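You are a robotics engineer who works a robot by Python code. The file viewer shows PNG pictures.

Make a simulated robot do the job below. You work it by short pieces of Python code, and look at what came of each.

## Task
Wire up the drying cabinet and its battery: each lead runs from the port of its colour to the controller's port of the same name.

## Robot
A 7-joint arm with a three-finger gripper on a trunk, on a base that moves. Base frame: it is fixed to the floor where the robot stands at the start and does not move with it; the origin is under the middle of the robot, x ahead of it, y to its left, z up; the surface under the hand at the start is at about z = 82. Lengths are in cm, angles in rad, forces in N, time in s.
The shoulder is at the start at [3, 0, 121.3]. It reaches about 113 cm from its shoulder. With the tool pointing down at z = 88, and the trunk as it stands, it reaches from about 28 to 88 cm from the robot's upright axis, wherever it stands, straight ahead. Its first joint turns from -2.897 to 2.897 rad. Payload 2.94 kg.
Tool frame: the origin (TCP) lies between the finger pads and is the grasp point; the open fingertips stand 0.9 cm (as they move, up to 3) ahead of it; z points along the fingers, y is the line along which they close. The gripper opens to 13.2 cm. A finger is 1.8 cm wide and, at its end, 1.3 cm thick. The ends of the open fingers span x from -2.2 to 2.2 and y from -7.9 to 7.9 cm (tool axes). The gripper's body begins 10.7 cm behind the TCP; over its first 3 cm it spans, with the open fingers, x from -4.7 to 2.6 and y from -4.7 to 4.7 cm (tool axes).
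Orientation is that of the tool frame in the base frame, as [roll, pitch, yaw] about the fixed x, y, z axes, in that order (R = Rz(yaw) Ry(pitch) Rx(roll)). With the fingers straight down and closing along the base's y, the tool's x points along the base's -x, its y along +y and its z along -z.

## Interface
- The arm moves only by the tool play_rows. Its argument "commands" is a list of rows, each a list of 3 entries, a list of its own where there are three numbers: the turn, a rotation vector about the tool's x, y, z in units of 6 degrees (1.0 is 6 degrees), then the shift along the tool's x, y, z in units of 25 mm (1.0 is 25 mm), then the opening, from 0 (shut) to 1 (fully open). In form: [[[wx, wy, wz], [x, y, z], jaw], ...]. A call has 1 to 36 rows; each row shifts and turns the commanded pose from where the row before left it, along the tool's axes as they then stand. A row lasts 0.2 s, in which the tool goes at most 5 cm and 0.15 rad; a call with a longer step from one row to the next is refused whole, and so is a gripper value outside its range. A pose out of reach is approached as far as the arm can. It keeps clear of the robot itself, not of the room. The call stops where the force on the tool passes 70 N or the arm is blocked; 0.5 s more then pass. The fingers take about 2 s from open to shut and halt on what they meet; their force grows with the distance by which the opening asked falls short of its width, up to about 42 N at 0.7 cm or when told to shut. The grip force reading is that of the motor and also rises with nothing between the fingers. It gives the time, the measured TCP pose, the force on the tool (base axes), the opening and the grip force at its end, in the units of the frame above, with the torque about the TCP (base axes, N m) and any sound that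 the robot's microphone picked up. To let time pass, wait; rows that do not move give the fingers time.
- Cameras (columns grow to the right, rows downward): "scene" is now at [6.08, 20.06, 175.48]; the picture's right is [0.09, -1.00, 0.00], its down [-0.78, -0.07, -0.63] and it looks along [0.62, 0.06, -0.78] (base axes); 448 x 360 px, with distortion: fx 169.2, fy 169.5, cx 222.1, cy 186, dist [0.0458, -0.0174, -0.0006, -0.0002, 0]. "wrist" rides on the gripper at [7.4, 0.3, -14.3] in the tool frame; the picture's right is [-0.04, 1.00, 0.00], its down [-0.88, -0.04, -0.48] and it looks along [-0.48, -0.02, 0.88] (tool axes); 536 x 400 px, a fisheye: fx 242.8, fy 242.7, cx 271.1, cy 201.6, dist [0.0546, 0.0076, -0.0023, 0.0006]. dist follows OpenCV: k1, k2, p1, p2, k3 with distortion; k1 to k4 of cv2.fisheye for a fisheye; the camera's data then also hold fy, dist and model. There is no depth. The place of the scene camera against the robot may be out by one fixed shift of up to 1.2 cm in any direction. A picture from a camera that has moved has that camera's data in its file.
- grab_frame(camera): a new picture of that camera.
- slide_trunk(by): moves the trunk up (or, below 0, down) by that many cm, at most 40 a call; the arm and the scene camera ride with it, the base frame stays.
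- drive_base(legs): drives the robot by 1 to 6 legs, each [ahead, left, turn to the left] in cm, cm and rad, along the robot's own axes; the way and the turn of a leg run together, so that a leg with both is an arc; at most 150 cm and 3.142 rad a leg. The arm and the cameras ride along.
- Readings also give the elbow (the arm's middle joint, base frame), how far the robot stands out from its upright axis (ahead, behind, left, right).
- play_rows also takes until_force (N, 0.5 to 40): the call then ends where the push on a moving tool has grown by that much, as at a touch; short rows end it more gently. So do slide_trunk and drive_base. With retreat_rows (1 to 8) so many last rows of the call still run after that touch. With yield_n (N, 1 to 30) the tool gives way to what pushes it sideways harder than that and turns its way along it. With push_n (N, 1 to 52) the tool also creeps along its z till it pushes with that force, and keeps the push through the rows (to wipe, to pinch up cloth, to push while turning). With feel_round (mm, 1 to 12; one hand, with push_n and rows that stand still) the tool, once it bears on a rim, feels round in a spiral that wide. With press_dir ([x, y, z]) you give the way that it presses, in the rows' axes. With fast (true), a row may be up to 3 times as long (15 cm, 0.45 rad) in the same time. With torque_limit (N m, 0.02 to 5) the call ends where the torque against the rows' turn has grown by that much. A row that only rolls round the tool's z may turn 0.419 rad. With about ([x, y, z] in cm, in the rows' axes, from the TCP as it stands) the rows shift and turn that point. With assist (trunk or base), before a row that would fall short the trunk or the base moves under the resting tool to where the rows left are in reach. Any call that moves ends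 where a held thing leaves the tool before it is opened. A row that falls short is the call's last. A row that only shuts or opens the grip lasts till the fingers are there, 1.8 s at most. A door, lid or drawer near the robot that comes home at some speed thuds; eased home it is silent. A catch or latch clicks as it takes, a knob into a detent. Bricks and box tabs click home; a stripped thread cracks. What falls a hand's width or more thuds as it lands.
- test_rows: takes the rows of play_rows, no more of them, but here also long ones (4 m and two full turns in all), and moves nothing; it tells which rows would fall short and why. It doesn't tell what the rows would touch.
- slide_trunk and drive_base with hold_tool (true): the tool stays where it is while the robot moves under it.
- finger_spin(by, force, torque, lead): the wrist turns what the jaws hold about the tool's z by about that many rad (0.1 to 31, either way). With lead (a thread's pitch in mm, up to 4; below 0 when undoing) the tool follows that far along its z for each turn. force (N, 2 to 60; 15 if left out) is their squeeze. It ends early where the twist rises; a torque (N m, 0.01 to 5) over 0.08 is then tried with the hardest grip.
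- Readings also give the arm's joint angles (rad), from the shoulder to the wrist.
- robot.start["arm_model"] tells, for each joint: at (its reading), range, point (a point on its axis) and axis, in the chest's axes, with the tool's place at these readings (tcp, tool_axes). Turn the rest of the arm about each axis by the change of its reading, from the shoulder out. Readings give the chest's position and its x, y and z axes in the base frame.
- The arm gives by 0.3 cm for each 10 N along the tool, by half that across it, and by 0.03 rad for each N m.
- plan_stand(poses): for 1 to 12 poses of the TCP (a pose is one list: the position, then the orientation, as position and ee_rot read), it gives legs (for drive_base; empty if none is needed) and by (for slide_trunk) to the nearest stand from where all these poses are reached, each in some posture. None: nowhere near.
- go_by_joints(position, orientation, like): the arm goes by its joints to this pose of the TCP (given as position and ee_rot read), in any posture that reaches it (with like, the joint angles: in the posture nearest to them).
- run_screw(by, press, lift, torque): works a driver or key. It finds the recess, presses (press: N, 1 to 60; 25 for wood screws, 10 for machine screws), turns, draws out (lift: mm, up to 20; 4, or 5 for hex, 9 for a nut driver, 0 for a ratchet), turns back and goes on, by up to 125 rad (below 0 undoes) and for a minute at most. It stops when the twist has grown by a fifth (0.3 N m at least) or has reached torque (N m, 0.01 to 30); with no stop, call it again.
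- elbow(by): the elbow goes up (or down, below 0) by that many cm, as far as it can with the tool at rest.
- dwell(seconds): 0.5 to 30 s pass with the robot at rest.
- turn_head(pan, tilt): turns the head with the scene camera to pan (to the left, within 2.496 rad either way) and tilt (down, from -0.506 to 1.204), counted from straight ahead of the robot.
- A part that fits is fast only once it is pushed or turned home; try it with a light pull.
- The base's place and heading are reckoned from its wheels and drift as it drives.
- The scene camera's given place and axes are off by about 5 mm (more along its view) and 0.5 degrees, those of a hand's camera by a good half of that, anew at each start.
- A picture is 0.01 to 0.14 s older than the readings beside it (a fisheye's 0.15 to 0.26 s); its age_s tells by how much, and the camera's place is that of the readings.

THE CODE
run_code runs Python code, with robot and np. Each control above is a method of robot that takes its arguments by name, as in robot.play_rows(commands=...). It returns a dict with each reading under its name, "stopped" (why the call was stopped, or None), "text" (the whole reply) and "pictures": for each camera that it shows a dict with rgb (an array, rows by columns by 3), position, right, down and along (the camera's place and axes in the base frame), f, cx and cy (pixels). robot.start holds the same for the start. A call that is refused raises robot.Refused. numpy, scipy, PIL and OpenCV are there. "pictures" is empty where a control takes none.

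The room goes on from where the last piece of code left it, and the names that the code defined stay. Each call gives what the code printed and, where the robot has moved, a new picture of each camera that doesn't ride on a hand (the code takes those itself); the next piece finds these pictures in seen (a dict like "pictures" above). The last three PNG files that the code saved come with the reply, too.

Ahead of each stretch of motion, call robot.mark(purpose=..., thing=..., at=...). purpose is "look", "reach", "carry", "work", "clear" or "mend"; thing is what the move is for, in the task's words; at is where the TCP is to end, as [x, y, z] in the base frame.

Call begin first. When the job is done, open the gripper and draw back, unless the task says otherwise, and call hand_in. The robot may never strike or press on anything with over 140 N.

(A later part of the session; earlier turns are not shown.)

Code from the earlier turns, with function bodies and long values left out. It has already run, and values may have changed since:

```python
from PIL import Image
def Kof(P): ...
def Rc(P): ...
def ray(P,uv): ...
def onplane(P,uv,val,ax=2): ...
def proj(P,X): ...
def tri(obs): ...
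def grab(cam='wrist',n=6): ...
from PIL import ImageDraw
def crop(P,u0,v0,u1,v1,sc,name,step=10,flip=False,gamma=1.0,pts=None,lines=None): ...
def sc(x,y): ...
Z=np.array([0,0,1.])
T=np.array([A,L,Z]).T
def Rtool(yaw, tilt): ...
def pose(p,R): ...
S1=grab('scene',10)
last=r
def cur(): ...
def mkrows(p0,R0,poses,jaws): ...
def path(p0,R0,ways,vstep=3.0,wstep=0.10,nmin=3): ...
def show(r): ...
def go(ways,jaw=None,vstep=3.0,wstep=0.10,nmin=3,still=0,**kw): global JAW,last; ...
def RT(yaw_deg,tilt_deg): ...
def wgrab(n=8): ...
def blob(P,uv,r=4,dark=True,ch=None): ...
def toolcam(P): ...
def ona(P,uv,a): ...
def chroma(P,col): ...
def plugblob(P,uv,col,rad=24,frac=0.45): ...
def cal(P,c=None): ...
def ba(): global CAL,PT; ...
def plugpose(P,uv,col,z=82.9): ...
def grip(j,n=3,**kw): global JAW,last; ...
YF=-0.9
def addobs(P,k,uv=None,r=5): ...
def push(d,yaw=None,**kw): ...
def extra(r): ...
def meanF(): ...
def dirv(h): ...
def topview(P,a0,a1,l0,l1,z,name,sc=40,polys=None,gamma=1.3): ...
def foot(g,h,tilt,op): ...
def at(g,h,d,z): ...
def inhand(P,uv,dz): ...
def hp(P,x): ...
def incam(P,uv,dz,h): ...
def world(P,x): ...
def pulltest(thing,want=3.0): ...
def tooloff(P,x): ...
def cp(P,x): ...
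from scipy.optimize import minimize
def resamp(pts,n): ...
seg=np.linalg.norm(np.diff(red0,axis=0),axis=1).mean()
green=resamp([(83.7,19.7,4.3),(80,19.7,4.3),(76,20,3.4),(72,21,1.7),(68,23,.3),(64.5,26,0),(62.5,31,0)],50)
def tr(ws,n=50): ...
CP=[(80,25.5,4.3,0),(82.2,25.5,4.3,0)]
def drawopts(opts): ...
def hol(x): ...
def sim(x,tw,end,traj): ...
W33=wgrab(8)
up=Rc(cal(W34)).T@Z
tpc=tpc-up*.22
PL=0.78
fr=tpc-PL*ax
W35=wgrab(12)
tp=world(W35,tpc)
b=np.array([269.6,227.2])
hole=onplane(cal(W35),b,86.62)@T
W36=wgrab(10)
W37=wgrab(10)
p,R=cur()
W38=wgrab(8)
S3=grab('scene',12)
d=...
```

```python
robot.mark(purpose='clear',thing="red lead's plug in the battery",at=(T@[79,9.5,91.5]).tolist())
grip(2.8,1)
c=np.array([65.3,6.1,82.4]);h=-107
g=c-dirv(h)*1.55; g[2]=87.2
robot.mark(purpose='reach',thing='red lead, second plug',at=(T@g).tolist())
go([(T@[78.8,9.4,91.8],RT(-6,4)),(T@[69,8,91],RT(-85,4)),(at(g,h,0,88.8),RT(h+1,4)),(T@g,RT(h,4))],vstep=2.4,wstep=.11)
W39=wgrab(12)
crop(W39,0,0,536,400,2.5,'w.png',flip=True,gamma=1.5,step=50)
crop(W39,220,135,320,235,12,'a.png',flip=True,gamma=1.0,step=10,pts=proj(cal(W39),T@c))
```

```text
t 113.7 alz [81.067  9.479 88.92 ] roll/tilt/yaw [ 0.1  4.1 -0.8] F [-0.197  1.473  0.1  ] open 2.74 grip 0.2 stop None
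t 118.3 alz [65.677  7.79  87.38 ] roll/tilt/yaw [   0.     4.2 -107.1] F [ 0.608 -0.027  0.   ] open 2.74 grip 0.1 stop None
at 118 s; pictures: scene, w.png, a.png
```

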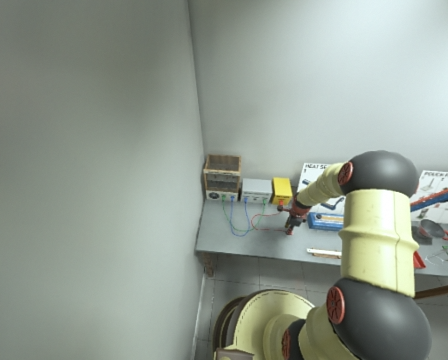

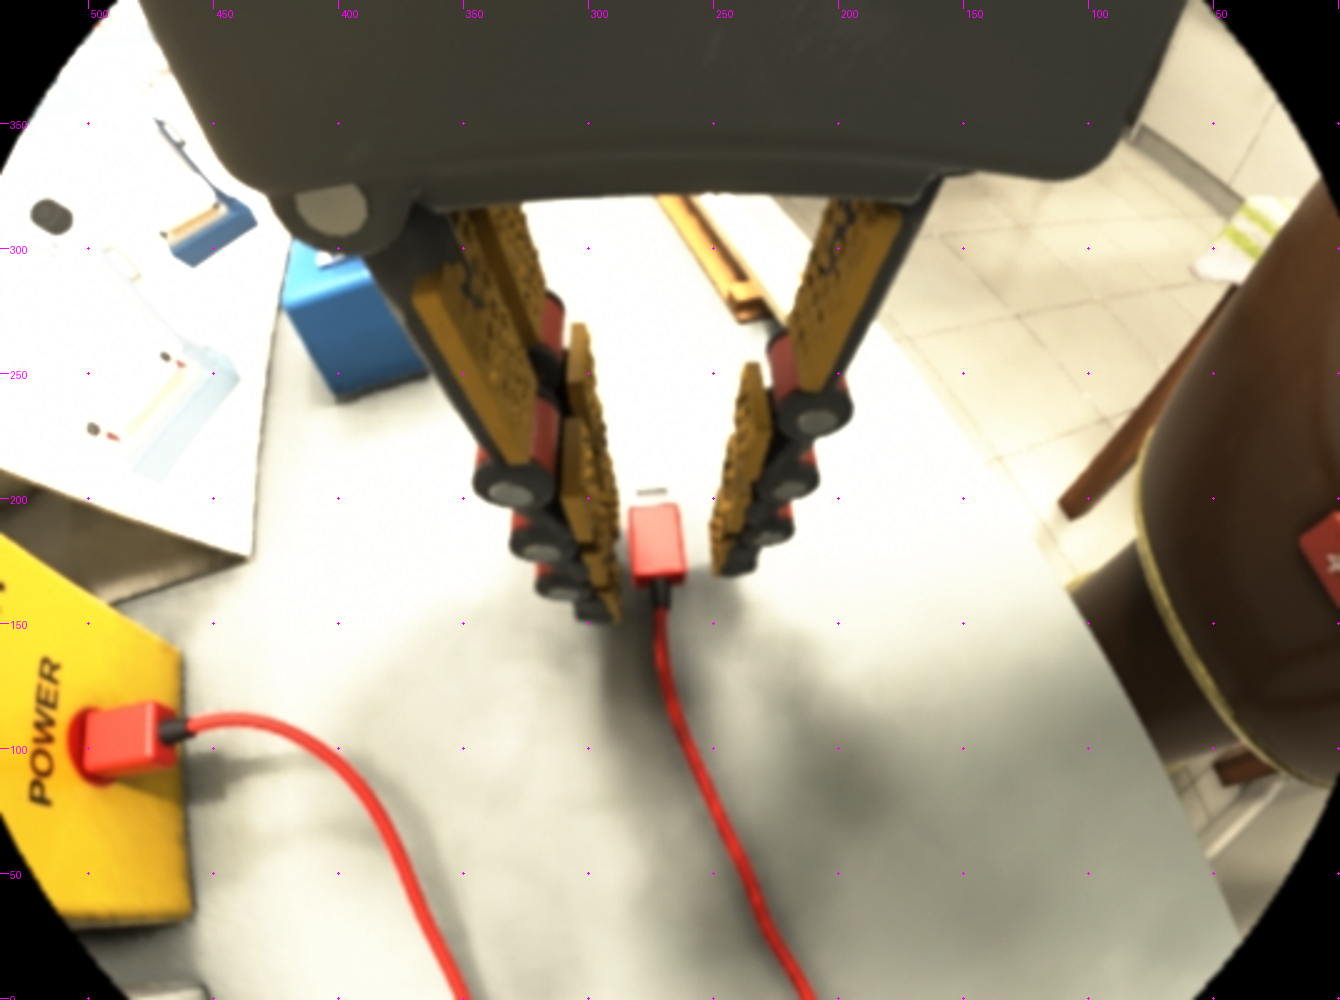

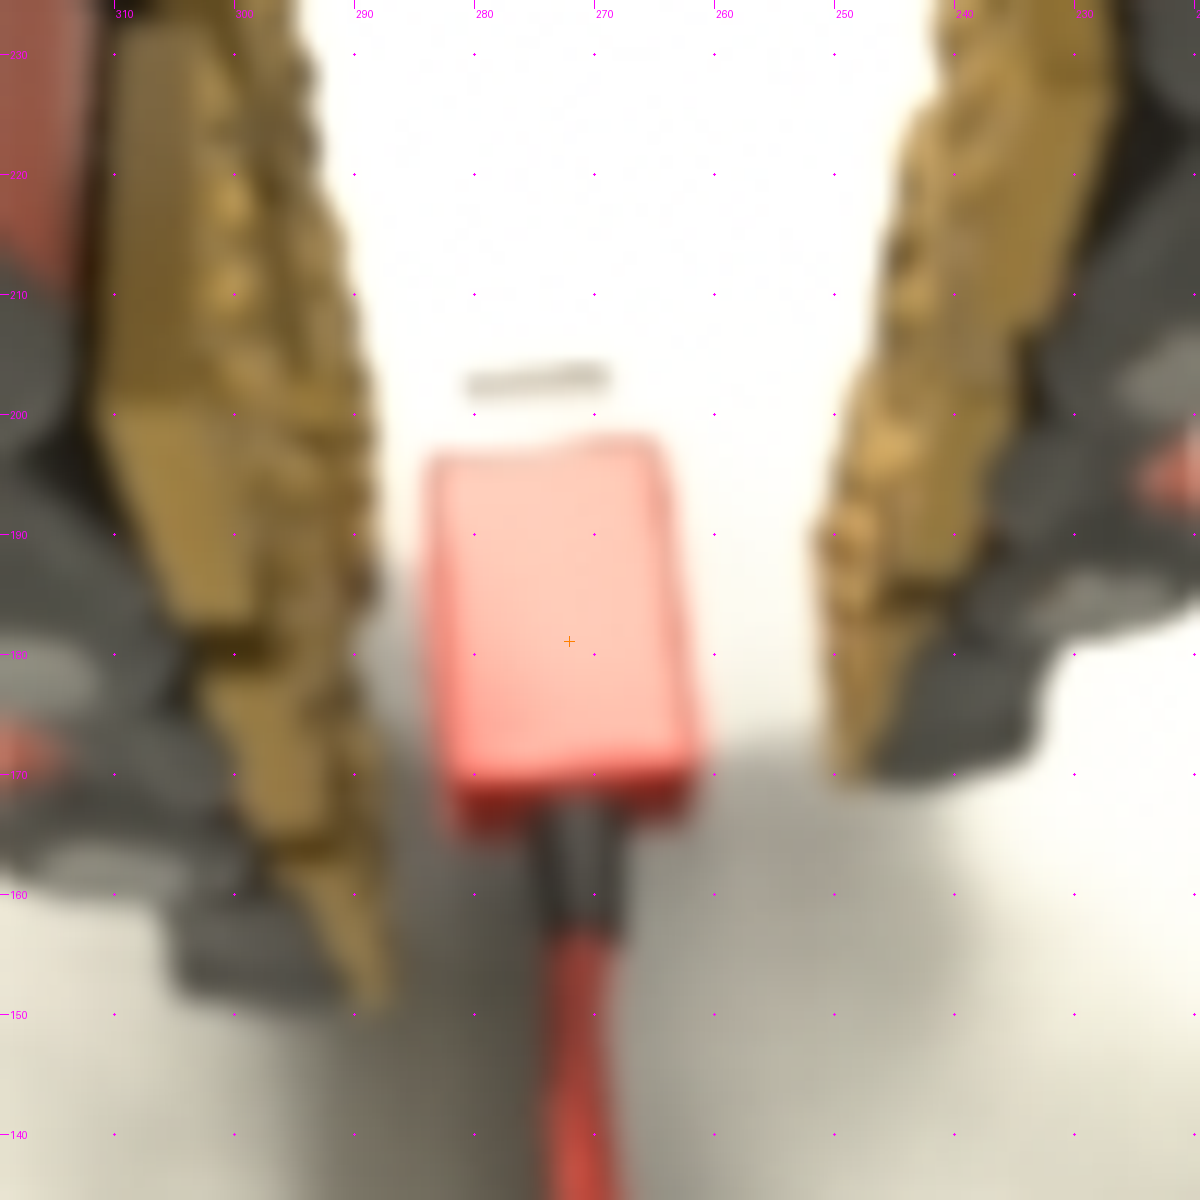

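```python
Q=cal(W39)
cs=np.array([onplane(Q,uv,82.85)@T for uv in[(284,196.9),(264.5,198.3),(261,170.8),(282.8,169)]])
c=cs.mean(0); e=cs[:2].mean(0)-cs[2:].mean(0); h=np.degrees(np.arctan2(e[1],e[0]));print(c,h)
h+=0.3
g=cs[:2].mean(0)-dirv(h)*2.97-dirv(h+90)*0.05; g[2]=84.75
robot.mark(purpose='reach',thing='red lead, second plug',at=(T@g).tolist())
go([(at(g,h,0,86.2),RT(h,4)),(T@g,RT(h,4))],vstep=0.3,until_force=3,still=1);extra(last)
W40=wgrab(8)
crop(W40,220,135,320,235,12,'a.png',flip=True,gamma=1.0,step=10)
def rearedge(P):
    col=P['rgb'][172:196,261:265,0].astype(float).mean(1); return 172.5+np.argmax(np.diff(col))
print(rearedge(W33),rearedge(W40))
if last['position'][2]<85.3 and 181<rearedge(W40)<186.6:
    grip(0,2);extra(last)
    W41=wgrab(10)
    crop(W41,220,135,320,235,12,'b.png',flip=True,gamma=1.5,step=10)
```

```text
[65.361  6.007 82.85 ] -104.88534907851987
t 120.8 alz [65.796  7.438 85.13 ] roll/tilt/yaw [   0.     4.1 -104.9] F [-0.204  0.964 -0.3  ] open 2.74 grip 0.0 stop stopped in row 10: the force on the tool changed by as much as was asked; the commanded pose now lies on the row's line, as far along as the tool got
['wrist_torque: [0.03, -0.02, 0.0]', "stopped in row 10: the force on the tool changed by as much as was asked; the commanded pose now lies on the row's line, as far along as the tool got"]
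183.5 180.5
at 121 s; pictures: scene, a.png
```

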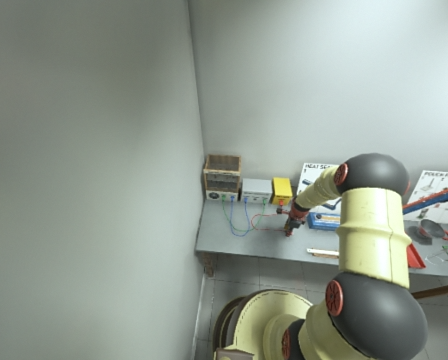

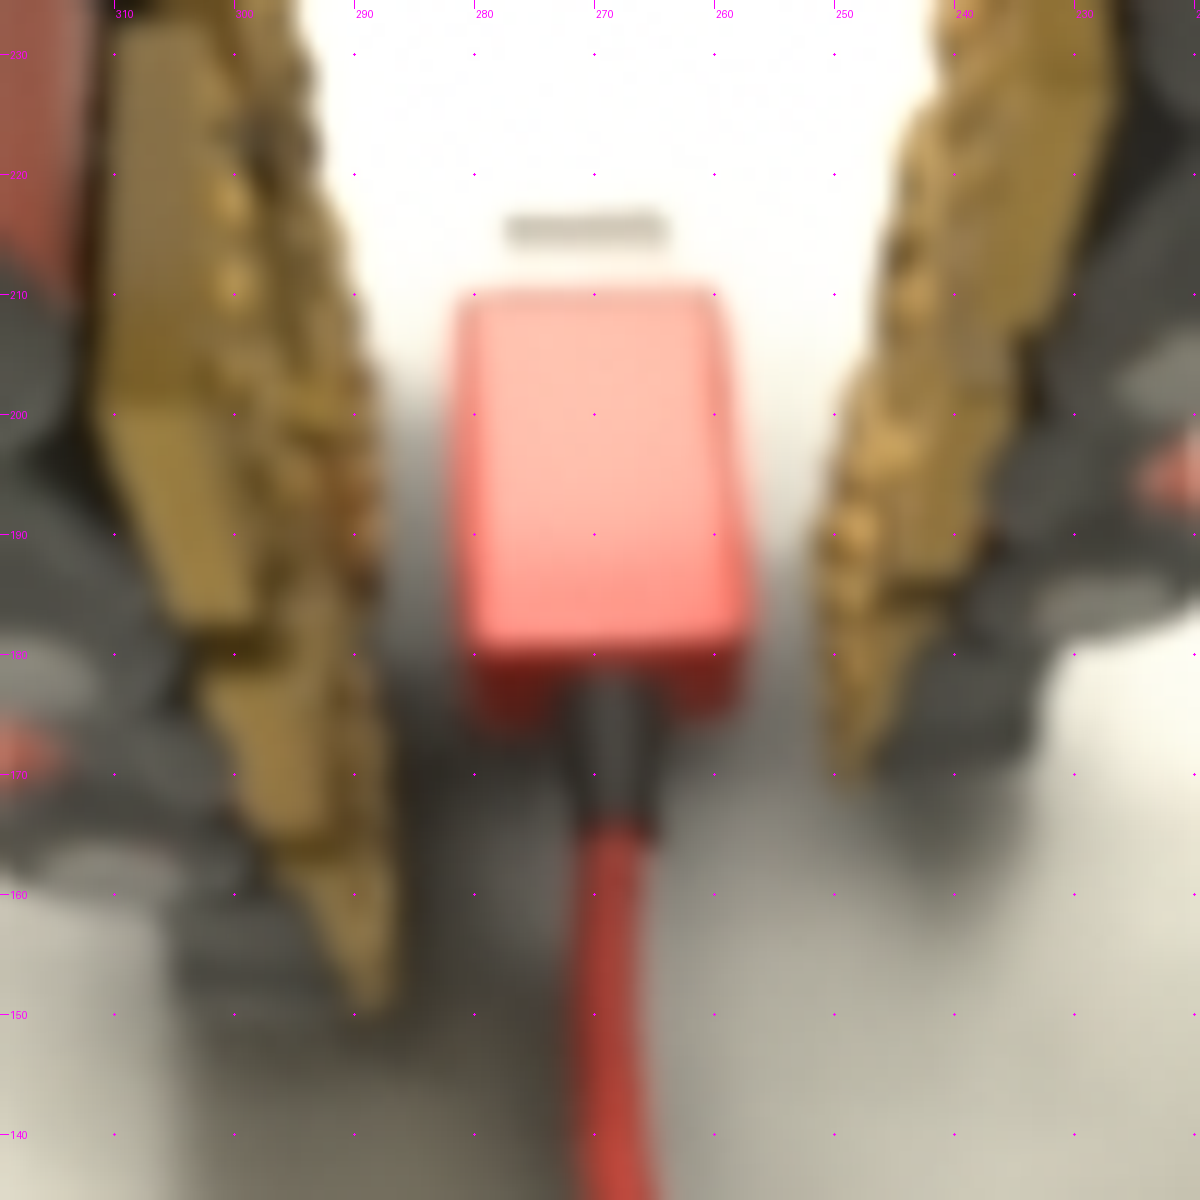

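```python
p,R=cur()
go([(p+T@(dirv(h)*-0.3+[0,0,0.02]),R)],jaw=0,nmin=1,still=4);extra(last)
W41=wgrab(10)
crop(W41,220,135,320,235,12,'b.png',flip=True,gamma=1.5,step=10)
def sim2(x,traj,mu=.2,GJ=90.,tw=0.):
    n=len(x); w=np.full(n,seg); EI=124.; nf=w.copy(); ii,jj=np.triu_indices(n,4); out=[]
    def H(x,ref): v=hol(x); return v+2*np.pi*np.round((ref-v)/2/np.pi)
    for p,hh in traj:
        xo=x.copy(); x[-3]=p-dirv(hh)*seg; x[-2]=p; x[-1]=p+dirv(hh)*seg; lo=3
        def f(v):
            y=x.copy();y[lo:-3]=v.reshape(-1,3)*.1;g=np.zeros_like(y)
            e=np.diff(y,axis=0);l=np.linalg.norm(e,axis=1);t=e/l[:,None]
            E=150*((l-seg)**2).sum();q=300*(l-seg)[:,None]*t
            d=np.diff(t,axis=0);E+=.5*EI/seg*(d**2).sum();gt=np.zeros_like(t);gt[1:]+=EI/seg*d;gt[:-1]-=EI/seg*d
            q+=(gt-(gt*t).sum(1)[:,None]*t)/l[:,None]
            m=H(y,tw);k=GJ/(n*seg);E+=.5*k*m*m
            kb=2*np.cross(t[:-1],t[1:])/(1+(t[:-1]*t[1:]).sum(1))[:,None]
            q[:-1]+=k*m*kb/(2*l[:-1,None]);q[1:]+=k*m*kb/(2*l[1:,None])
            g[1:]+=q;g[:-1]-=q
            E+=(w*y[:,2]).sum();g[:,2]+=w;pen=np.minimum(y[:,2],0);E+=25*(pen**2).sum();g[:,2]+=50*pen
            s=(y-xo)[:,:2];r=np.sqrt((s**2).sum(1)+.05**2);E+=(mu*nf*r).sum();g[:,:2]+=(mu*nf/r)[:,None]*s
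            E+=.01*((y-xo)**2).sum();g+=.02*(y-xo)
            D=y[:,None]-green[None];r=np.linalg.norm(D,axis=2);pen=np.minimum(r-1.1,0);E+=20*(pen**2).sum();g+=((40*pen/r)[:,:,None]*D).sum(1)
            D=y[ii]-y[jj];r=np.linalg.norm(D,axis=1);pen=np.minimum(r-1.5,0);E+=30*(pen**2).sum();G=(60*pen/r)[:,None]*D;np.add.at(g,ii,G);np.add.at(g,jj,-G)
            return E,g[lo:-3].ravel()*.1
        s=minimize(f,x[lo:-3].ravel()*10,jac=True,method='L-BFGS-B',options=dict(maxiter=500,ftol=1e-10));x[lo:-3]=s.x.reshape(-1,3)*.1;tw=H(x,tw)
        nf=.5*nf+.5*50*np.maximum(-x[:,2],0); out.append((x.copy(),tw))
    return out
red1=resamp([(83.7,9.5,4.3),(82,9.5,4.3),(80.2,9.5,4.3),(76,10.3,3.2),(73.8,14,1),(74.3,19,0),(75.2,23,0),(71,27.4,0),(66.2,24,0),(66.6,18,0),(66.7,12,0),(66,8.4,0),(65.1,5,0)],34)
seg=np.linalg.norm(np.diff(red1,axis=0),axis=1).mean()
green=resamp([(83.7,19.7,4.3),(80,19.7,4.3),(76,20.6,3.4),(72,22.5,1.9),(67.3,25.5,1.2),(64.6,29.5,.6),(64.3,34,0)],50)
opts={'low':[(65.4,6.3,0,-105),(65,7,6,-85),(68,15,9,-30),(74,24,8,-3)],
'mid':[(65.4,6.3,0,-105),(63,4,6,-95),(61,7,13,-45),(64,18,12,-8),(73,24.5,7,0)],
'high':[(65.4,6.3,0,-105),(63,2,9,-98),(60,4,18,-45),(62,17,15,-8),(72,24.5,8,0)],
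'up':[(65.4,6.3,0,-105),(65,3,12,-95),(66,8,21,-45),(68,19,16,-8),(74,24.5,8,0)]}
I=Image.new('RGB',(1400,1200),'white');D=ImageDraw.Draw(I)
for i,(k,ws) in enumerate(opts.items()):
    out=sim2(red1.copy(),tr(ws+CP,60))
    for j,n in enumerate((22,40,59)):
        x,tw=out[n]; m=lambda q:(i*350+(36-q[1])*9,j*400+(88-q[0])*9)
        D.line([m(q) for q in green],fill='green',width=2)
        for a,b in zip(x[:-1],x[1:]): D.line([m(a),m(b)],fill=(255,0,int(np.clip(a[2]*40,0,255))),width=2+int(max(a[2]/2,0)))
        D.text((i*350+10,j*400+10),f'{k} twist {tw:.1f} top {x[:,2].max():.1f}',fill='black')
I.save('a.png')
```

```text
t 122.0 alz [65.662  7.579 85.16 ] roll/tilt/yaw [   0.     4.2 -104.8] F [-0.362 -0.741  1.9  ] open 1.81 grip 42.6 stop None
['mean force: [-0.04, -0.49, 0.95]', 'wrist_torque: [-0.03, -0.03, 0.01]']
at 122 s; pictures: scene, b.png, a.png
```

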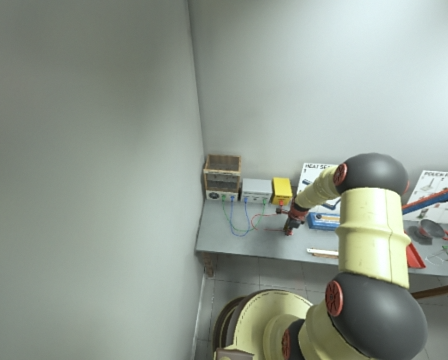

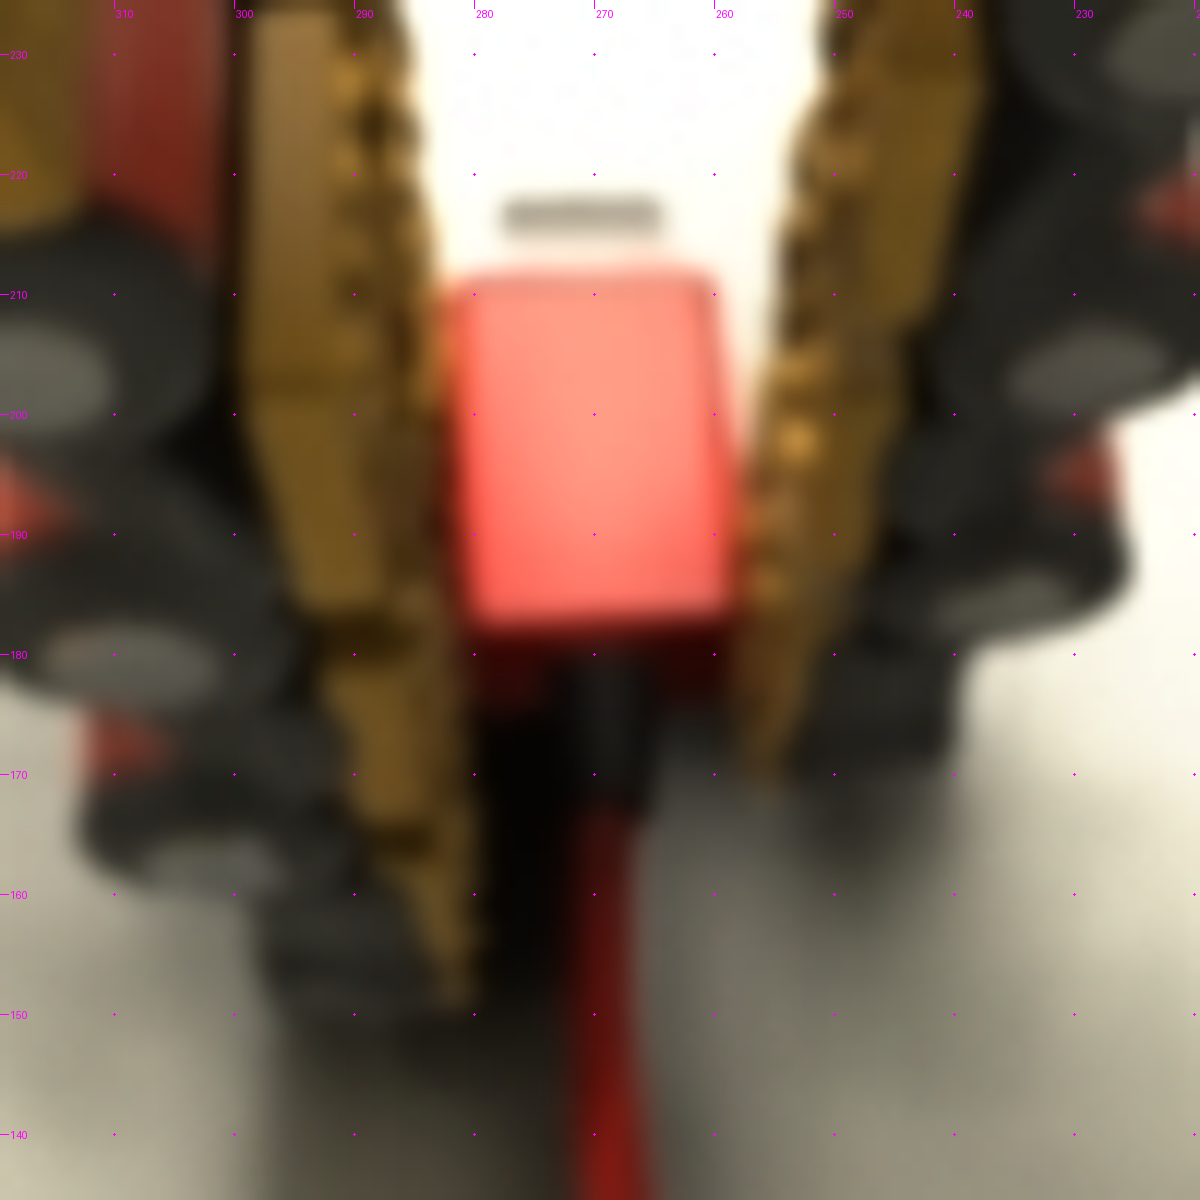

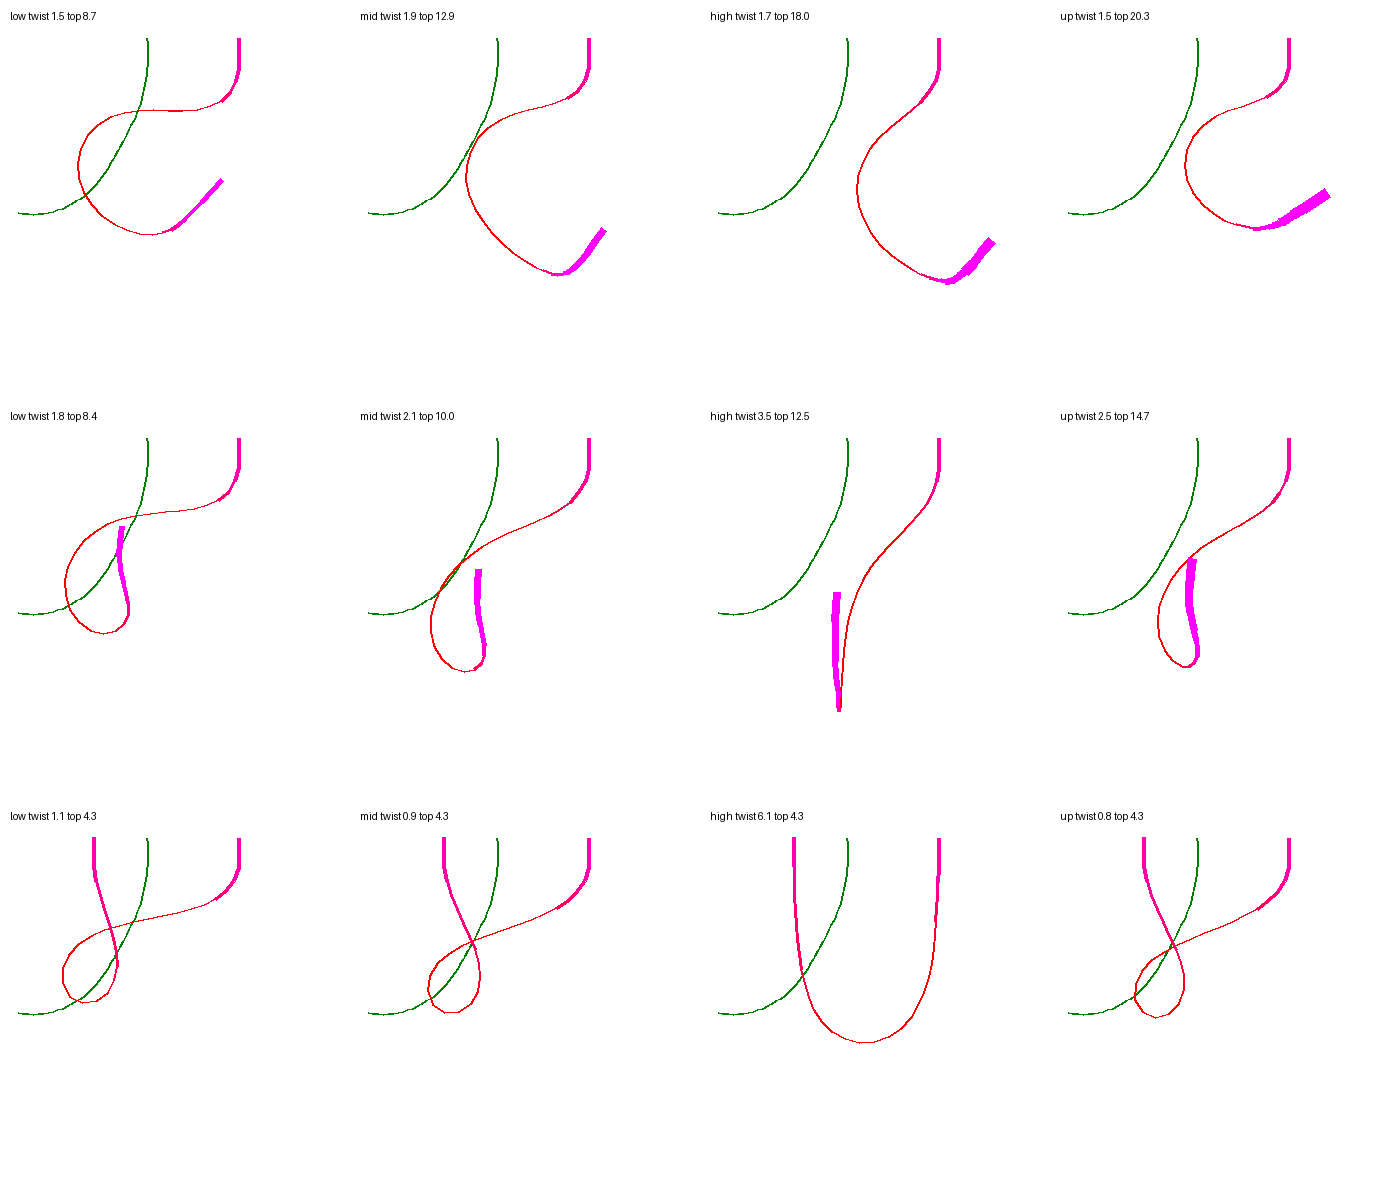

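```python
tpc,ax=incam(W41,(271,218.2),2.38,-104.8); up=Rc(cal(W41)).T@Z
tpc=tpc-up*.22; PL=0.78; fr=tpc-PL*ax
tip=tooloff(W41,tpc)
R=RT(YF,4.3); port=np.array([83.87,25.5,86.5]); print(T.T@R@tooloff(W41,fr))
tgt=T@(port-dirv(YF)*0.9)-R@tip
ways=[(T@(np.array([a,l,85.1+z])-1.3*dirv(hh)),RT(hh,4.3)) for a,l,z,hh in[(63.3,2.5,9,-96),(60,4,18,-45),(61.5,17,15,-8),(72,24.8,7.5,-1)]]+[(tgt,R)]
p,R0=cur(); ps=path(p,R0,ways,2.8,.11)
tt=robot.test_rows(commands=mkrows(p,R0,ps,[0]*len(ps)))['text'];print(len(ps),tt)
if 'every row' in tt:
    robot.mark(purpose='carry',thing="red lead's plug to the controller's POWER port",at=tgt.tolist())
    go(ways,vstep=2.8,wstep=.11);extra(last)
    W42=wgrab(12)
    crop(W42,0,0,536,400,2.5,'w.png',flip=True,gamma=1.5,step=50)
    tp=world(W42,tpc); b=blob(W42,proj(cal(W42),T@port)[0],10,ch=0)
    crop(W42,225,160,315,260,12,'a.png',flip=True,gamma=1.0,step=10,pts=[b,cp(W42,tpc+up*.22)])
    hole=onplane(cal(W42),b,86.5)@T
    print(b,tp,hole,ona(cal(W42),b,83.87), Rc(cal(W42))@ax@T)
    crop(grab('scene',10),200,160,320,260,10,'s.png')
```

```text
[ 2.696  0.074 -2.596]
28 every row is in reach
t 128.7 alz [79.794 25.476 89.12 ] roll/tilt/yaw [ 0.1  4.4 -1.1] F [ 0.412  0.014 -0.2  ] open 1.81 grip 41.4 stop None
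['wrist_torque: [-0.01, 0.03, 0.02]']
[271.041 224.096] [83.231 25.582 86.483] [84.009 25.533 86.5  ] [83.87  25.54  86.677] [ 1.    -0.021  0.002]
at 129 s; pictures: scene, w.png, a.png, s.png
```

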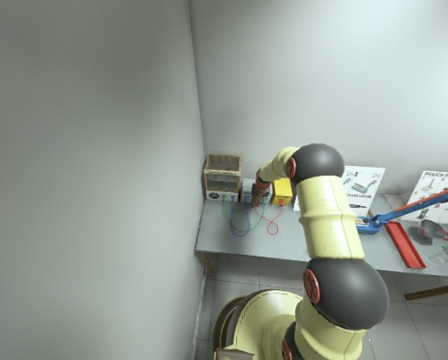

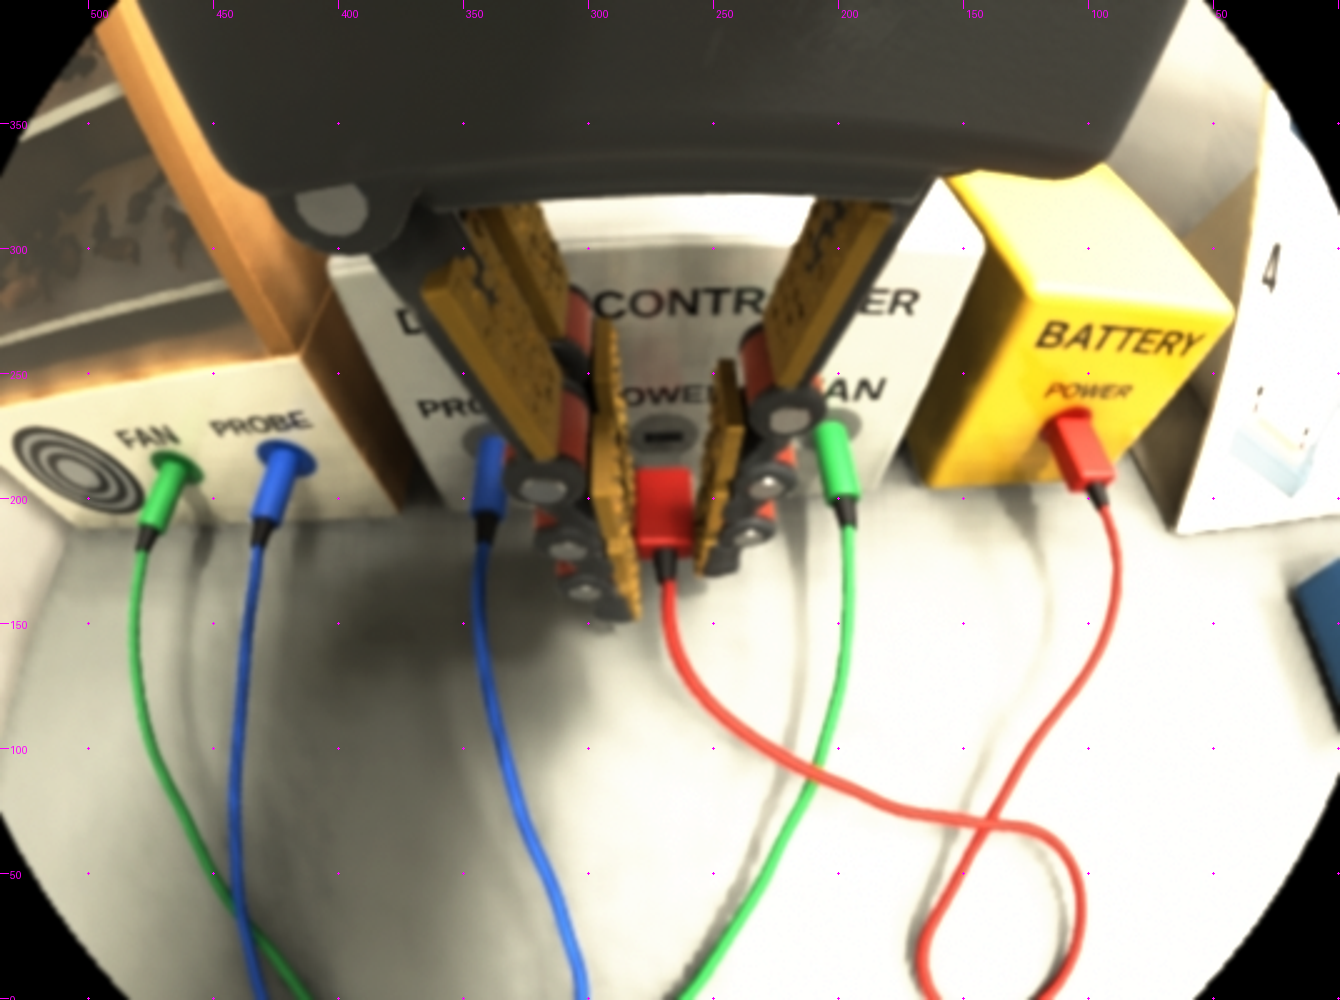

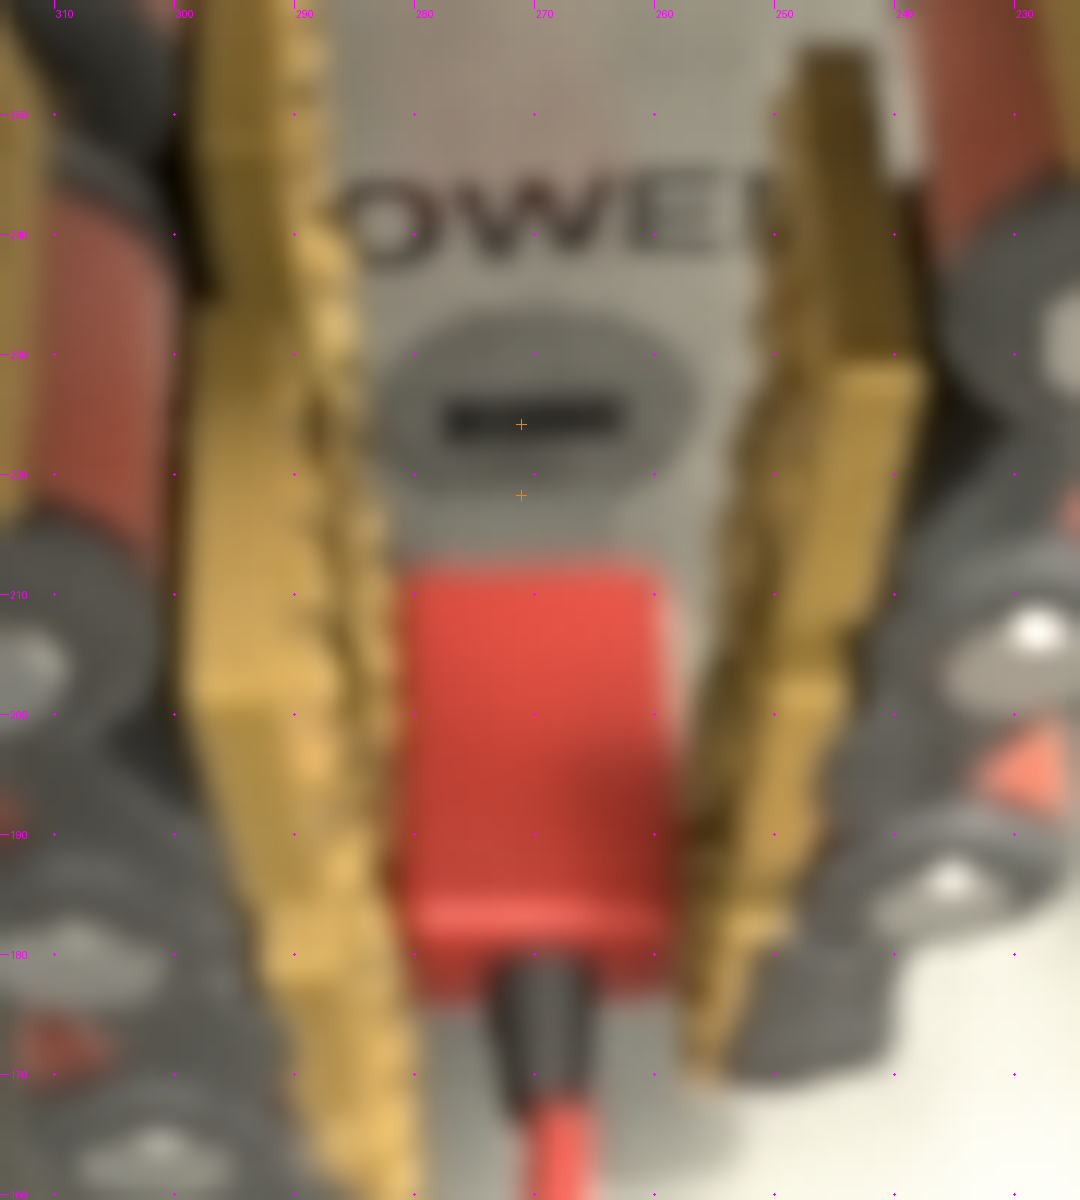

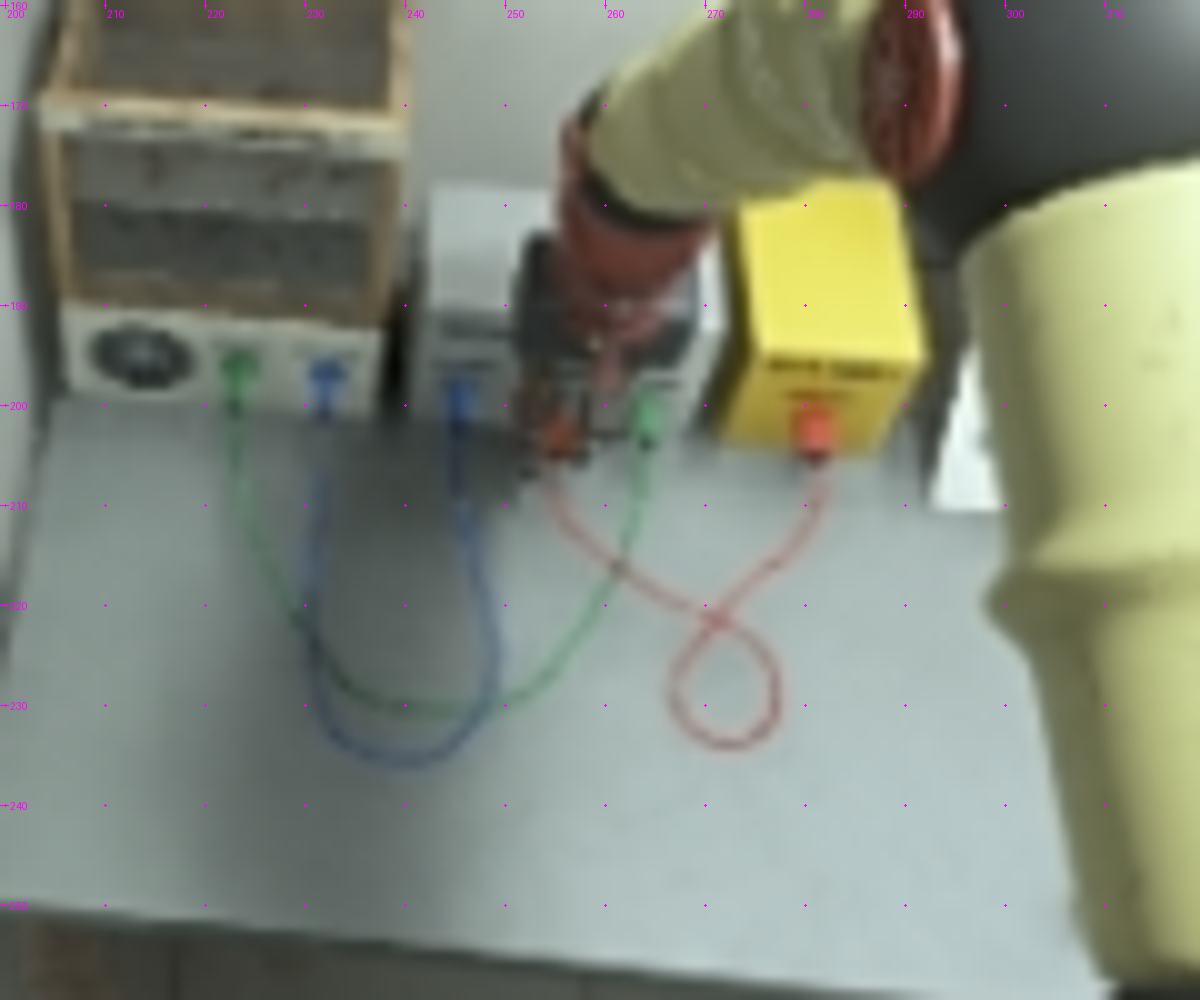

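```python
b=np.array([270.1,224.5])
hole=onplane(cal(W42),b,86.56)@T
d=hole-tp; p,R=cur(); print(d)
robot.mark(purpose='work',thing="red lead's plug into the controller's POWER port",at=(p+T@(d+dirv(YF)*PL)).tolist())
go([(p+T@(d-dirv(YF)*.35),R),(p+T@(d+dirv(YF)*PL),R)],vstep=0.18,until_force=4);extra(last)
W43=wgrab(10); print('tip',world(W43,tpc))
crop(W43,225,160,315,260,12,'b.png',flip=True,gamma=1.0,step=10,pts=[cp(W43,tpc+up*.22)])
```

```text
[ 0.768 -0.129  0.077]
t 130.9 alz [80.411 25.303 89.27 ] roll/tilt/yaw [ 0.1  4.2 -1.1] F [-1.145 -0.574 -0.2  ] open 1.81 grip 41.5 stop stopped in row 8: the force on the tool changed by as much as was asked; the commanded pose now lies on the row's line, as far along as the tool got
['wrist_torque: [0.01, 0.06, 0.0]', "stopped in row 8: the force on the tool changed by as much as was asked; the commanded pose now lies on the row's line, as far along as the tool got"]
tip [84.018 25.252 86.546]
at 131 s; pictures: scene, b.png
```

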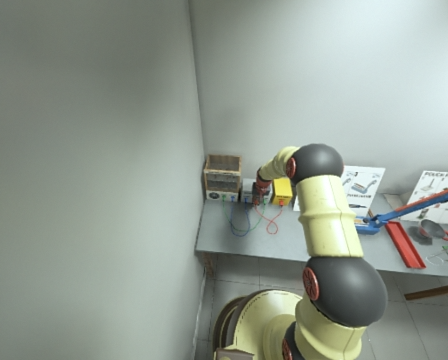

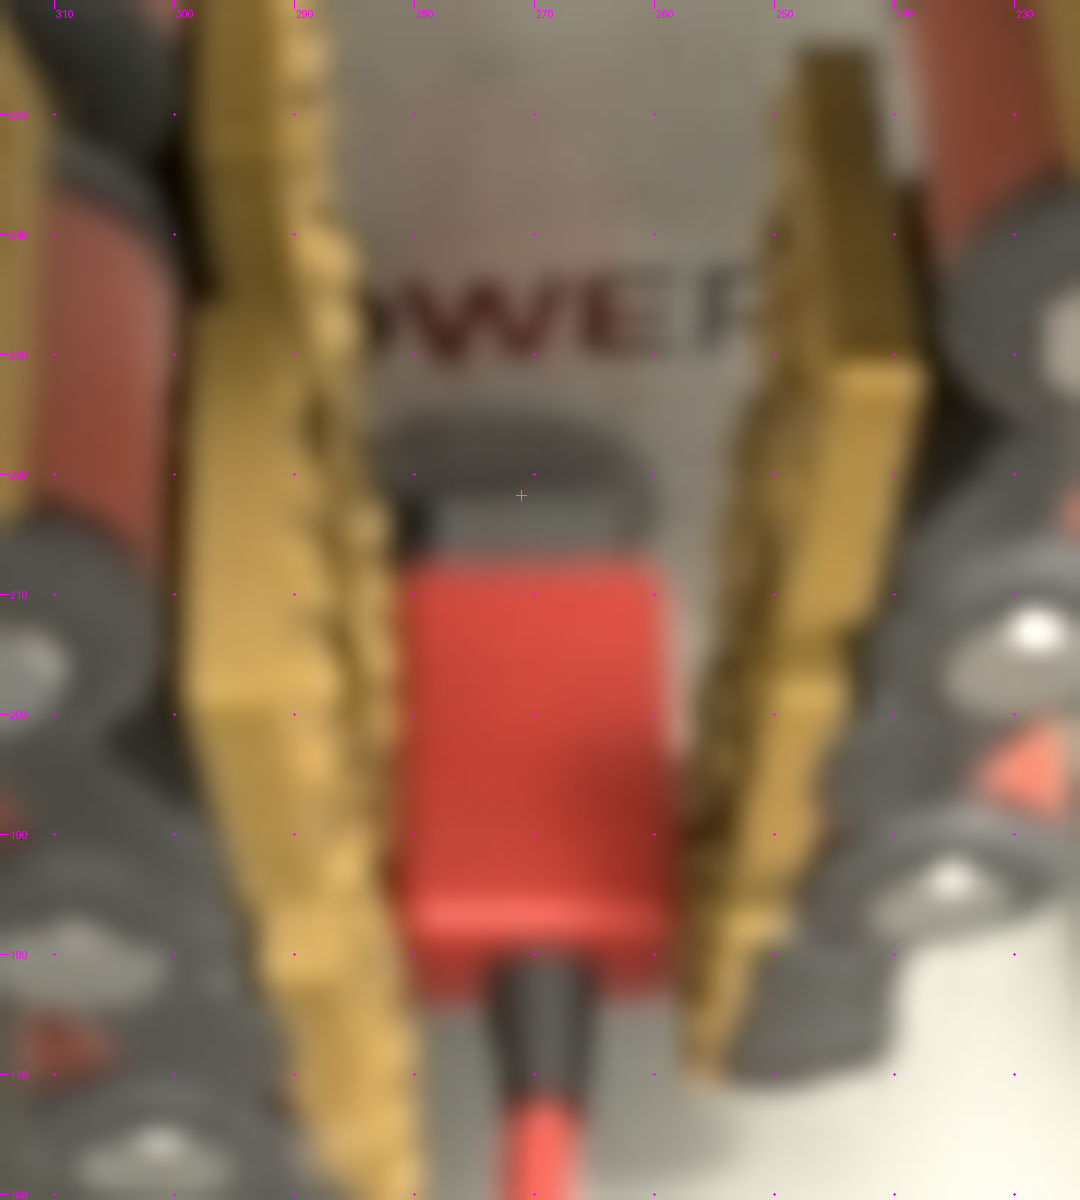

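```python
p,R=cur()
go([(p+T@[-0.02,0.19,0.0],R),(p+T@[0.14,0.19,0.0],R)],vstep=0.1,still=3,until_force=7);extra(last);print(meanF())
W44=wgrab(10); print('tip',world(W44,tpc))
crop(W44,225,160,315,260,12,'b.png',flip=True,gamma=1.0,step=10,pts=[cp(W44,tpc+up*.22)])
```

```text
t 132.6 alz [80.621 25.566 89.27 ] roll/tilt/yaw [ 0.1  4.2 -1.1] F [-2.067 -0.582 -0.9  ] open 1.81 grip 41.7 stop None
['mean force: [-1.9, -0.53, -0.44]', 'wrist_torque: [-0.03, 0.08, -0.01]']
[-1.969 -0.122 -0.44 ]
tip [84.198 25.456 86.539]
at 133 s; pictures: scene, b.png
```

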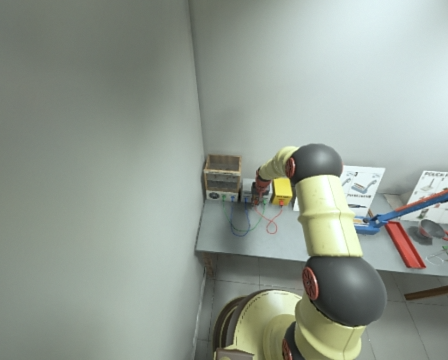

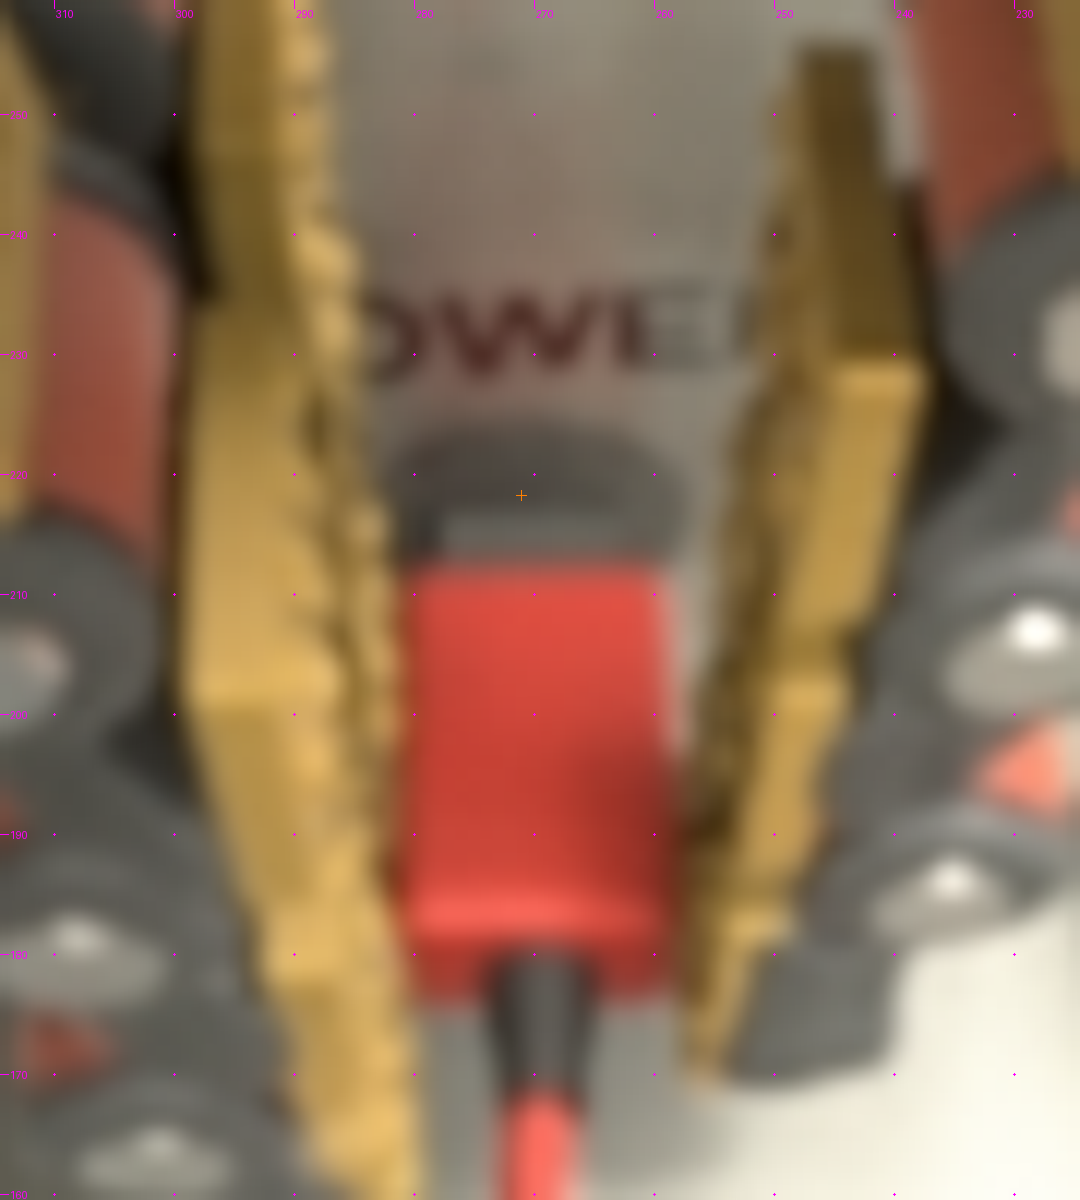

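```python
p,R=cur()
go([(p+T@[1.0,-0.02,0.07],R)],vstep=0.13,still=3,until_force=16);extra(last);print(meanF())
if 'snap' in last['text'] or 'click' in last['text']:
    robot.mark(purpose='work',thing="light pull on the red lead's plug",at=list(last['position']))
    p,R=cur(); go([(p+T@[-min(.9,(4.3-meanF()[0])/23),0,-0.08],R)],vstep=0.15,still=3);extra(last);print('pull',meanF())
W45=wgrab(10); print('front',world(W45,fr))
crop(W45,225,160,315,260,12,'b.png',flip=True,gamma=1.0,step=10)
```

```text
t 135.2 alz [81.394 25.452 89.26 ] roll/tilt/yaw [ 0.1  3.7 -1.1] F [-8.382  0.969 -0.9  ] open 1.81 grip 41.6 stop None
['mean force: [-9.23, -0.55, -0.06]', 'wrist_torque: [0.01, 0.24, 0.06]', 'heard: snap']
[-9.142  1.386 -0.06 ]
t 137.1 alz [81.353 25.45  89.21 ] roll/tilt/yaw [ 0.3  4.5 -0.9] F [ 6.194  1.236 -4.1  ] open 1.81 grip 42.1 stop None
['mean force: [3.13, 1.49, -2.77]', 'wrist_torque: [0.08, -0.06, 0.05]']
pull [ 3.372  0.805 -2.77 ]
front [84.071 25.52  86.56 ]
at 137 s; pictures: scene, b.png
```

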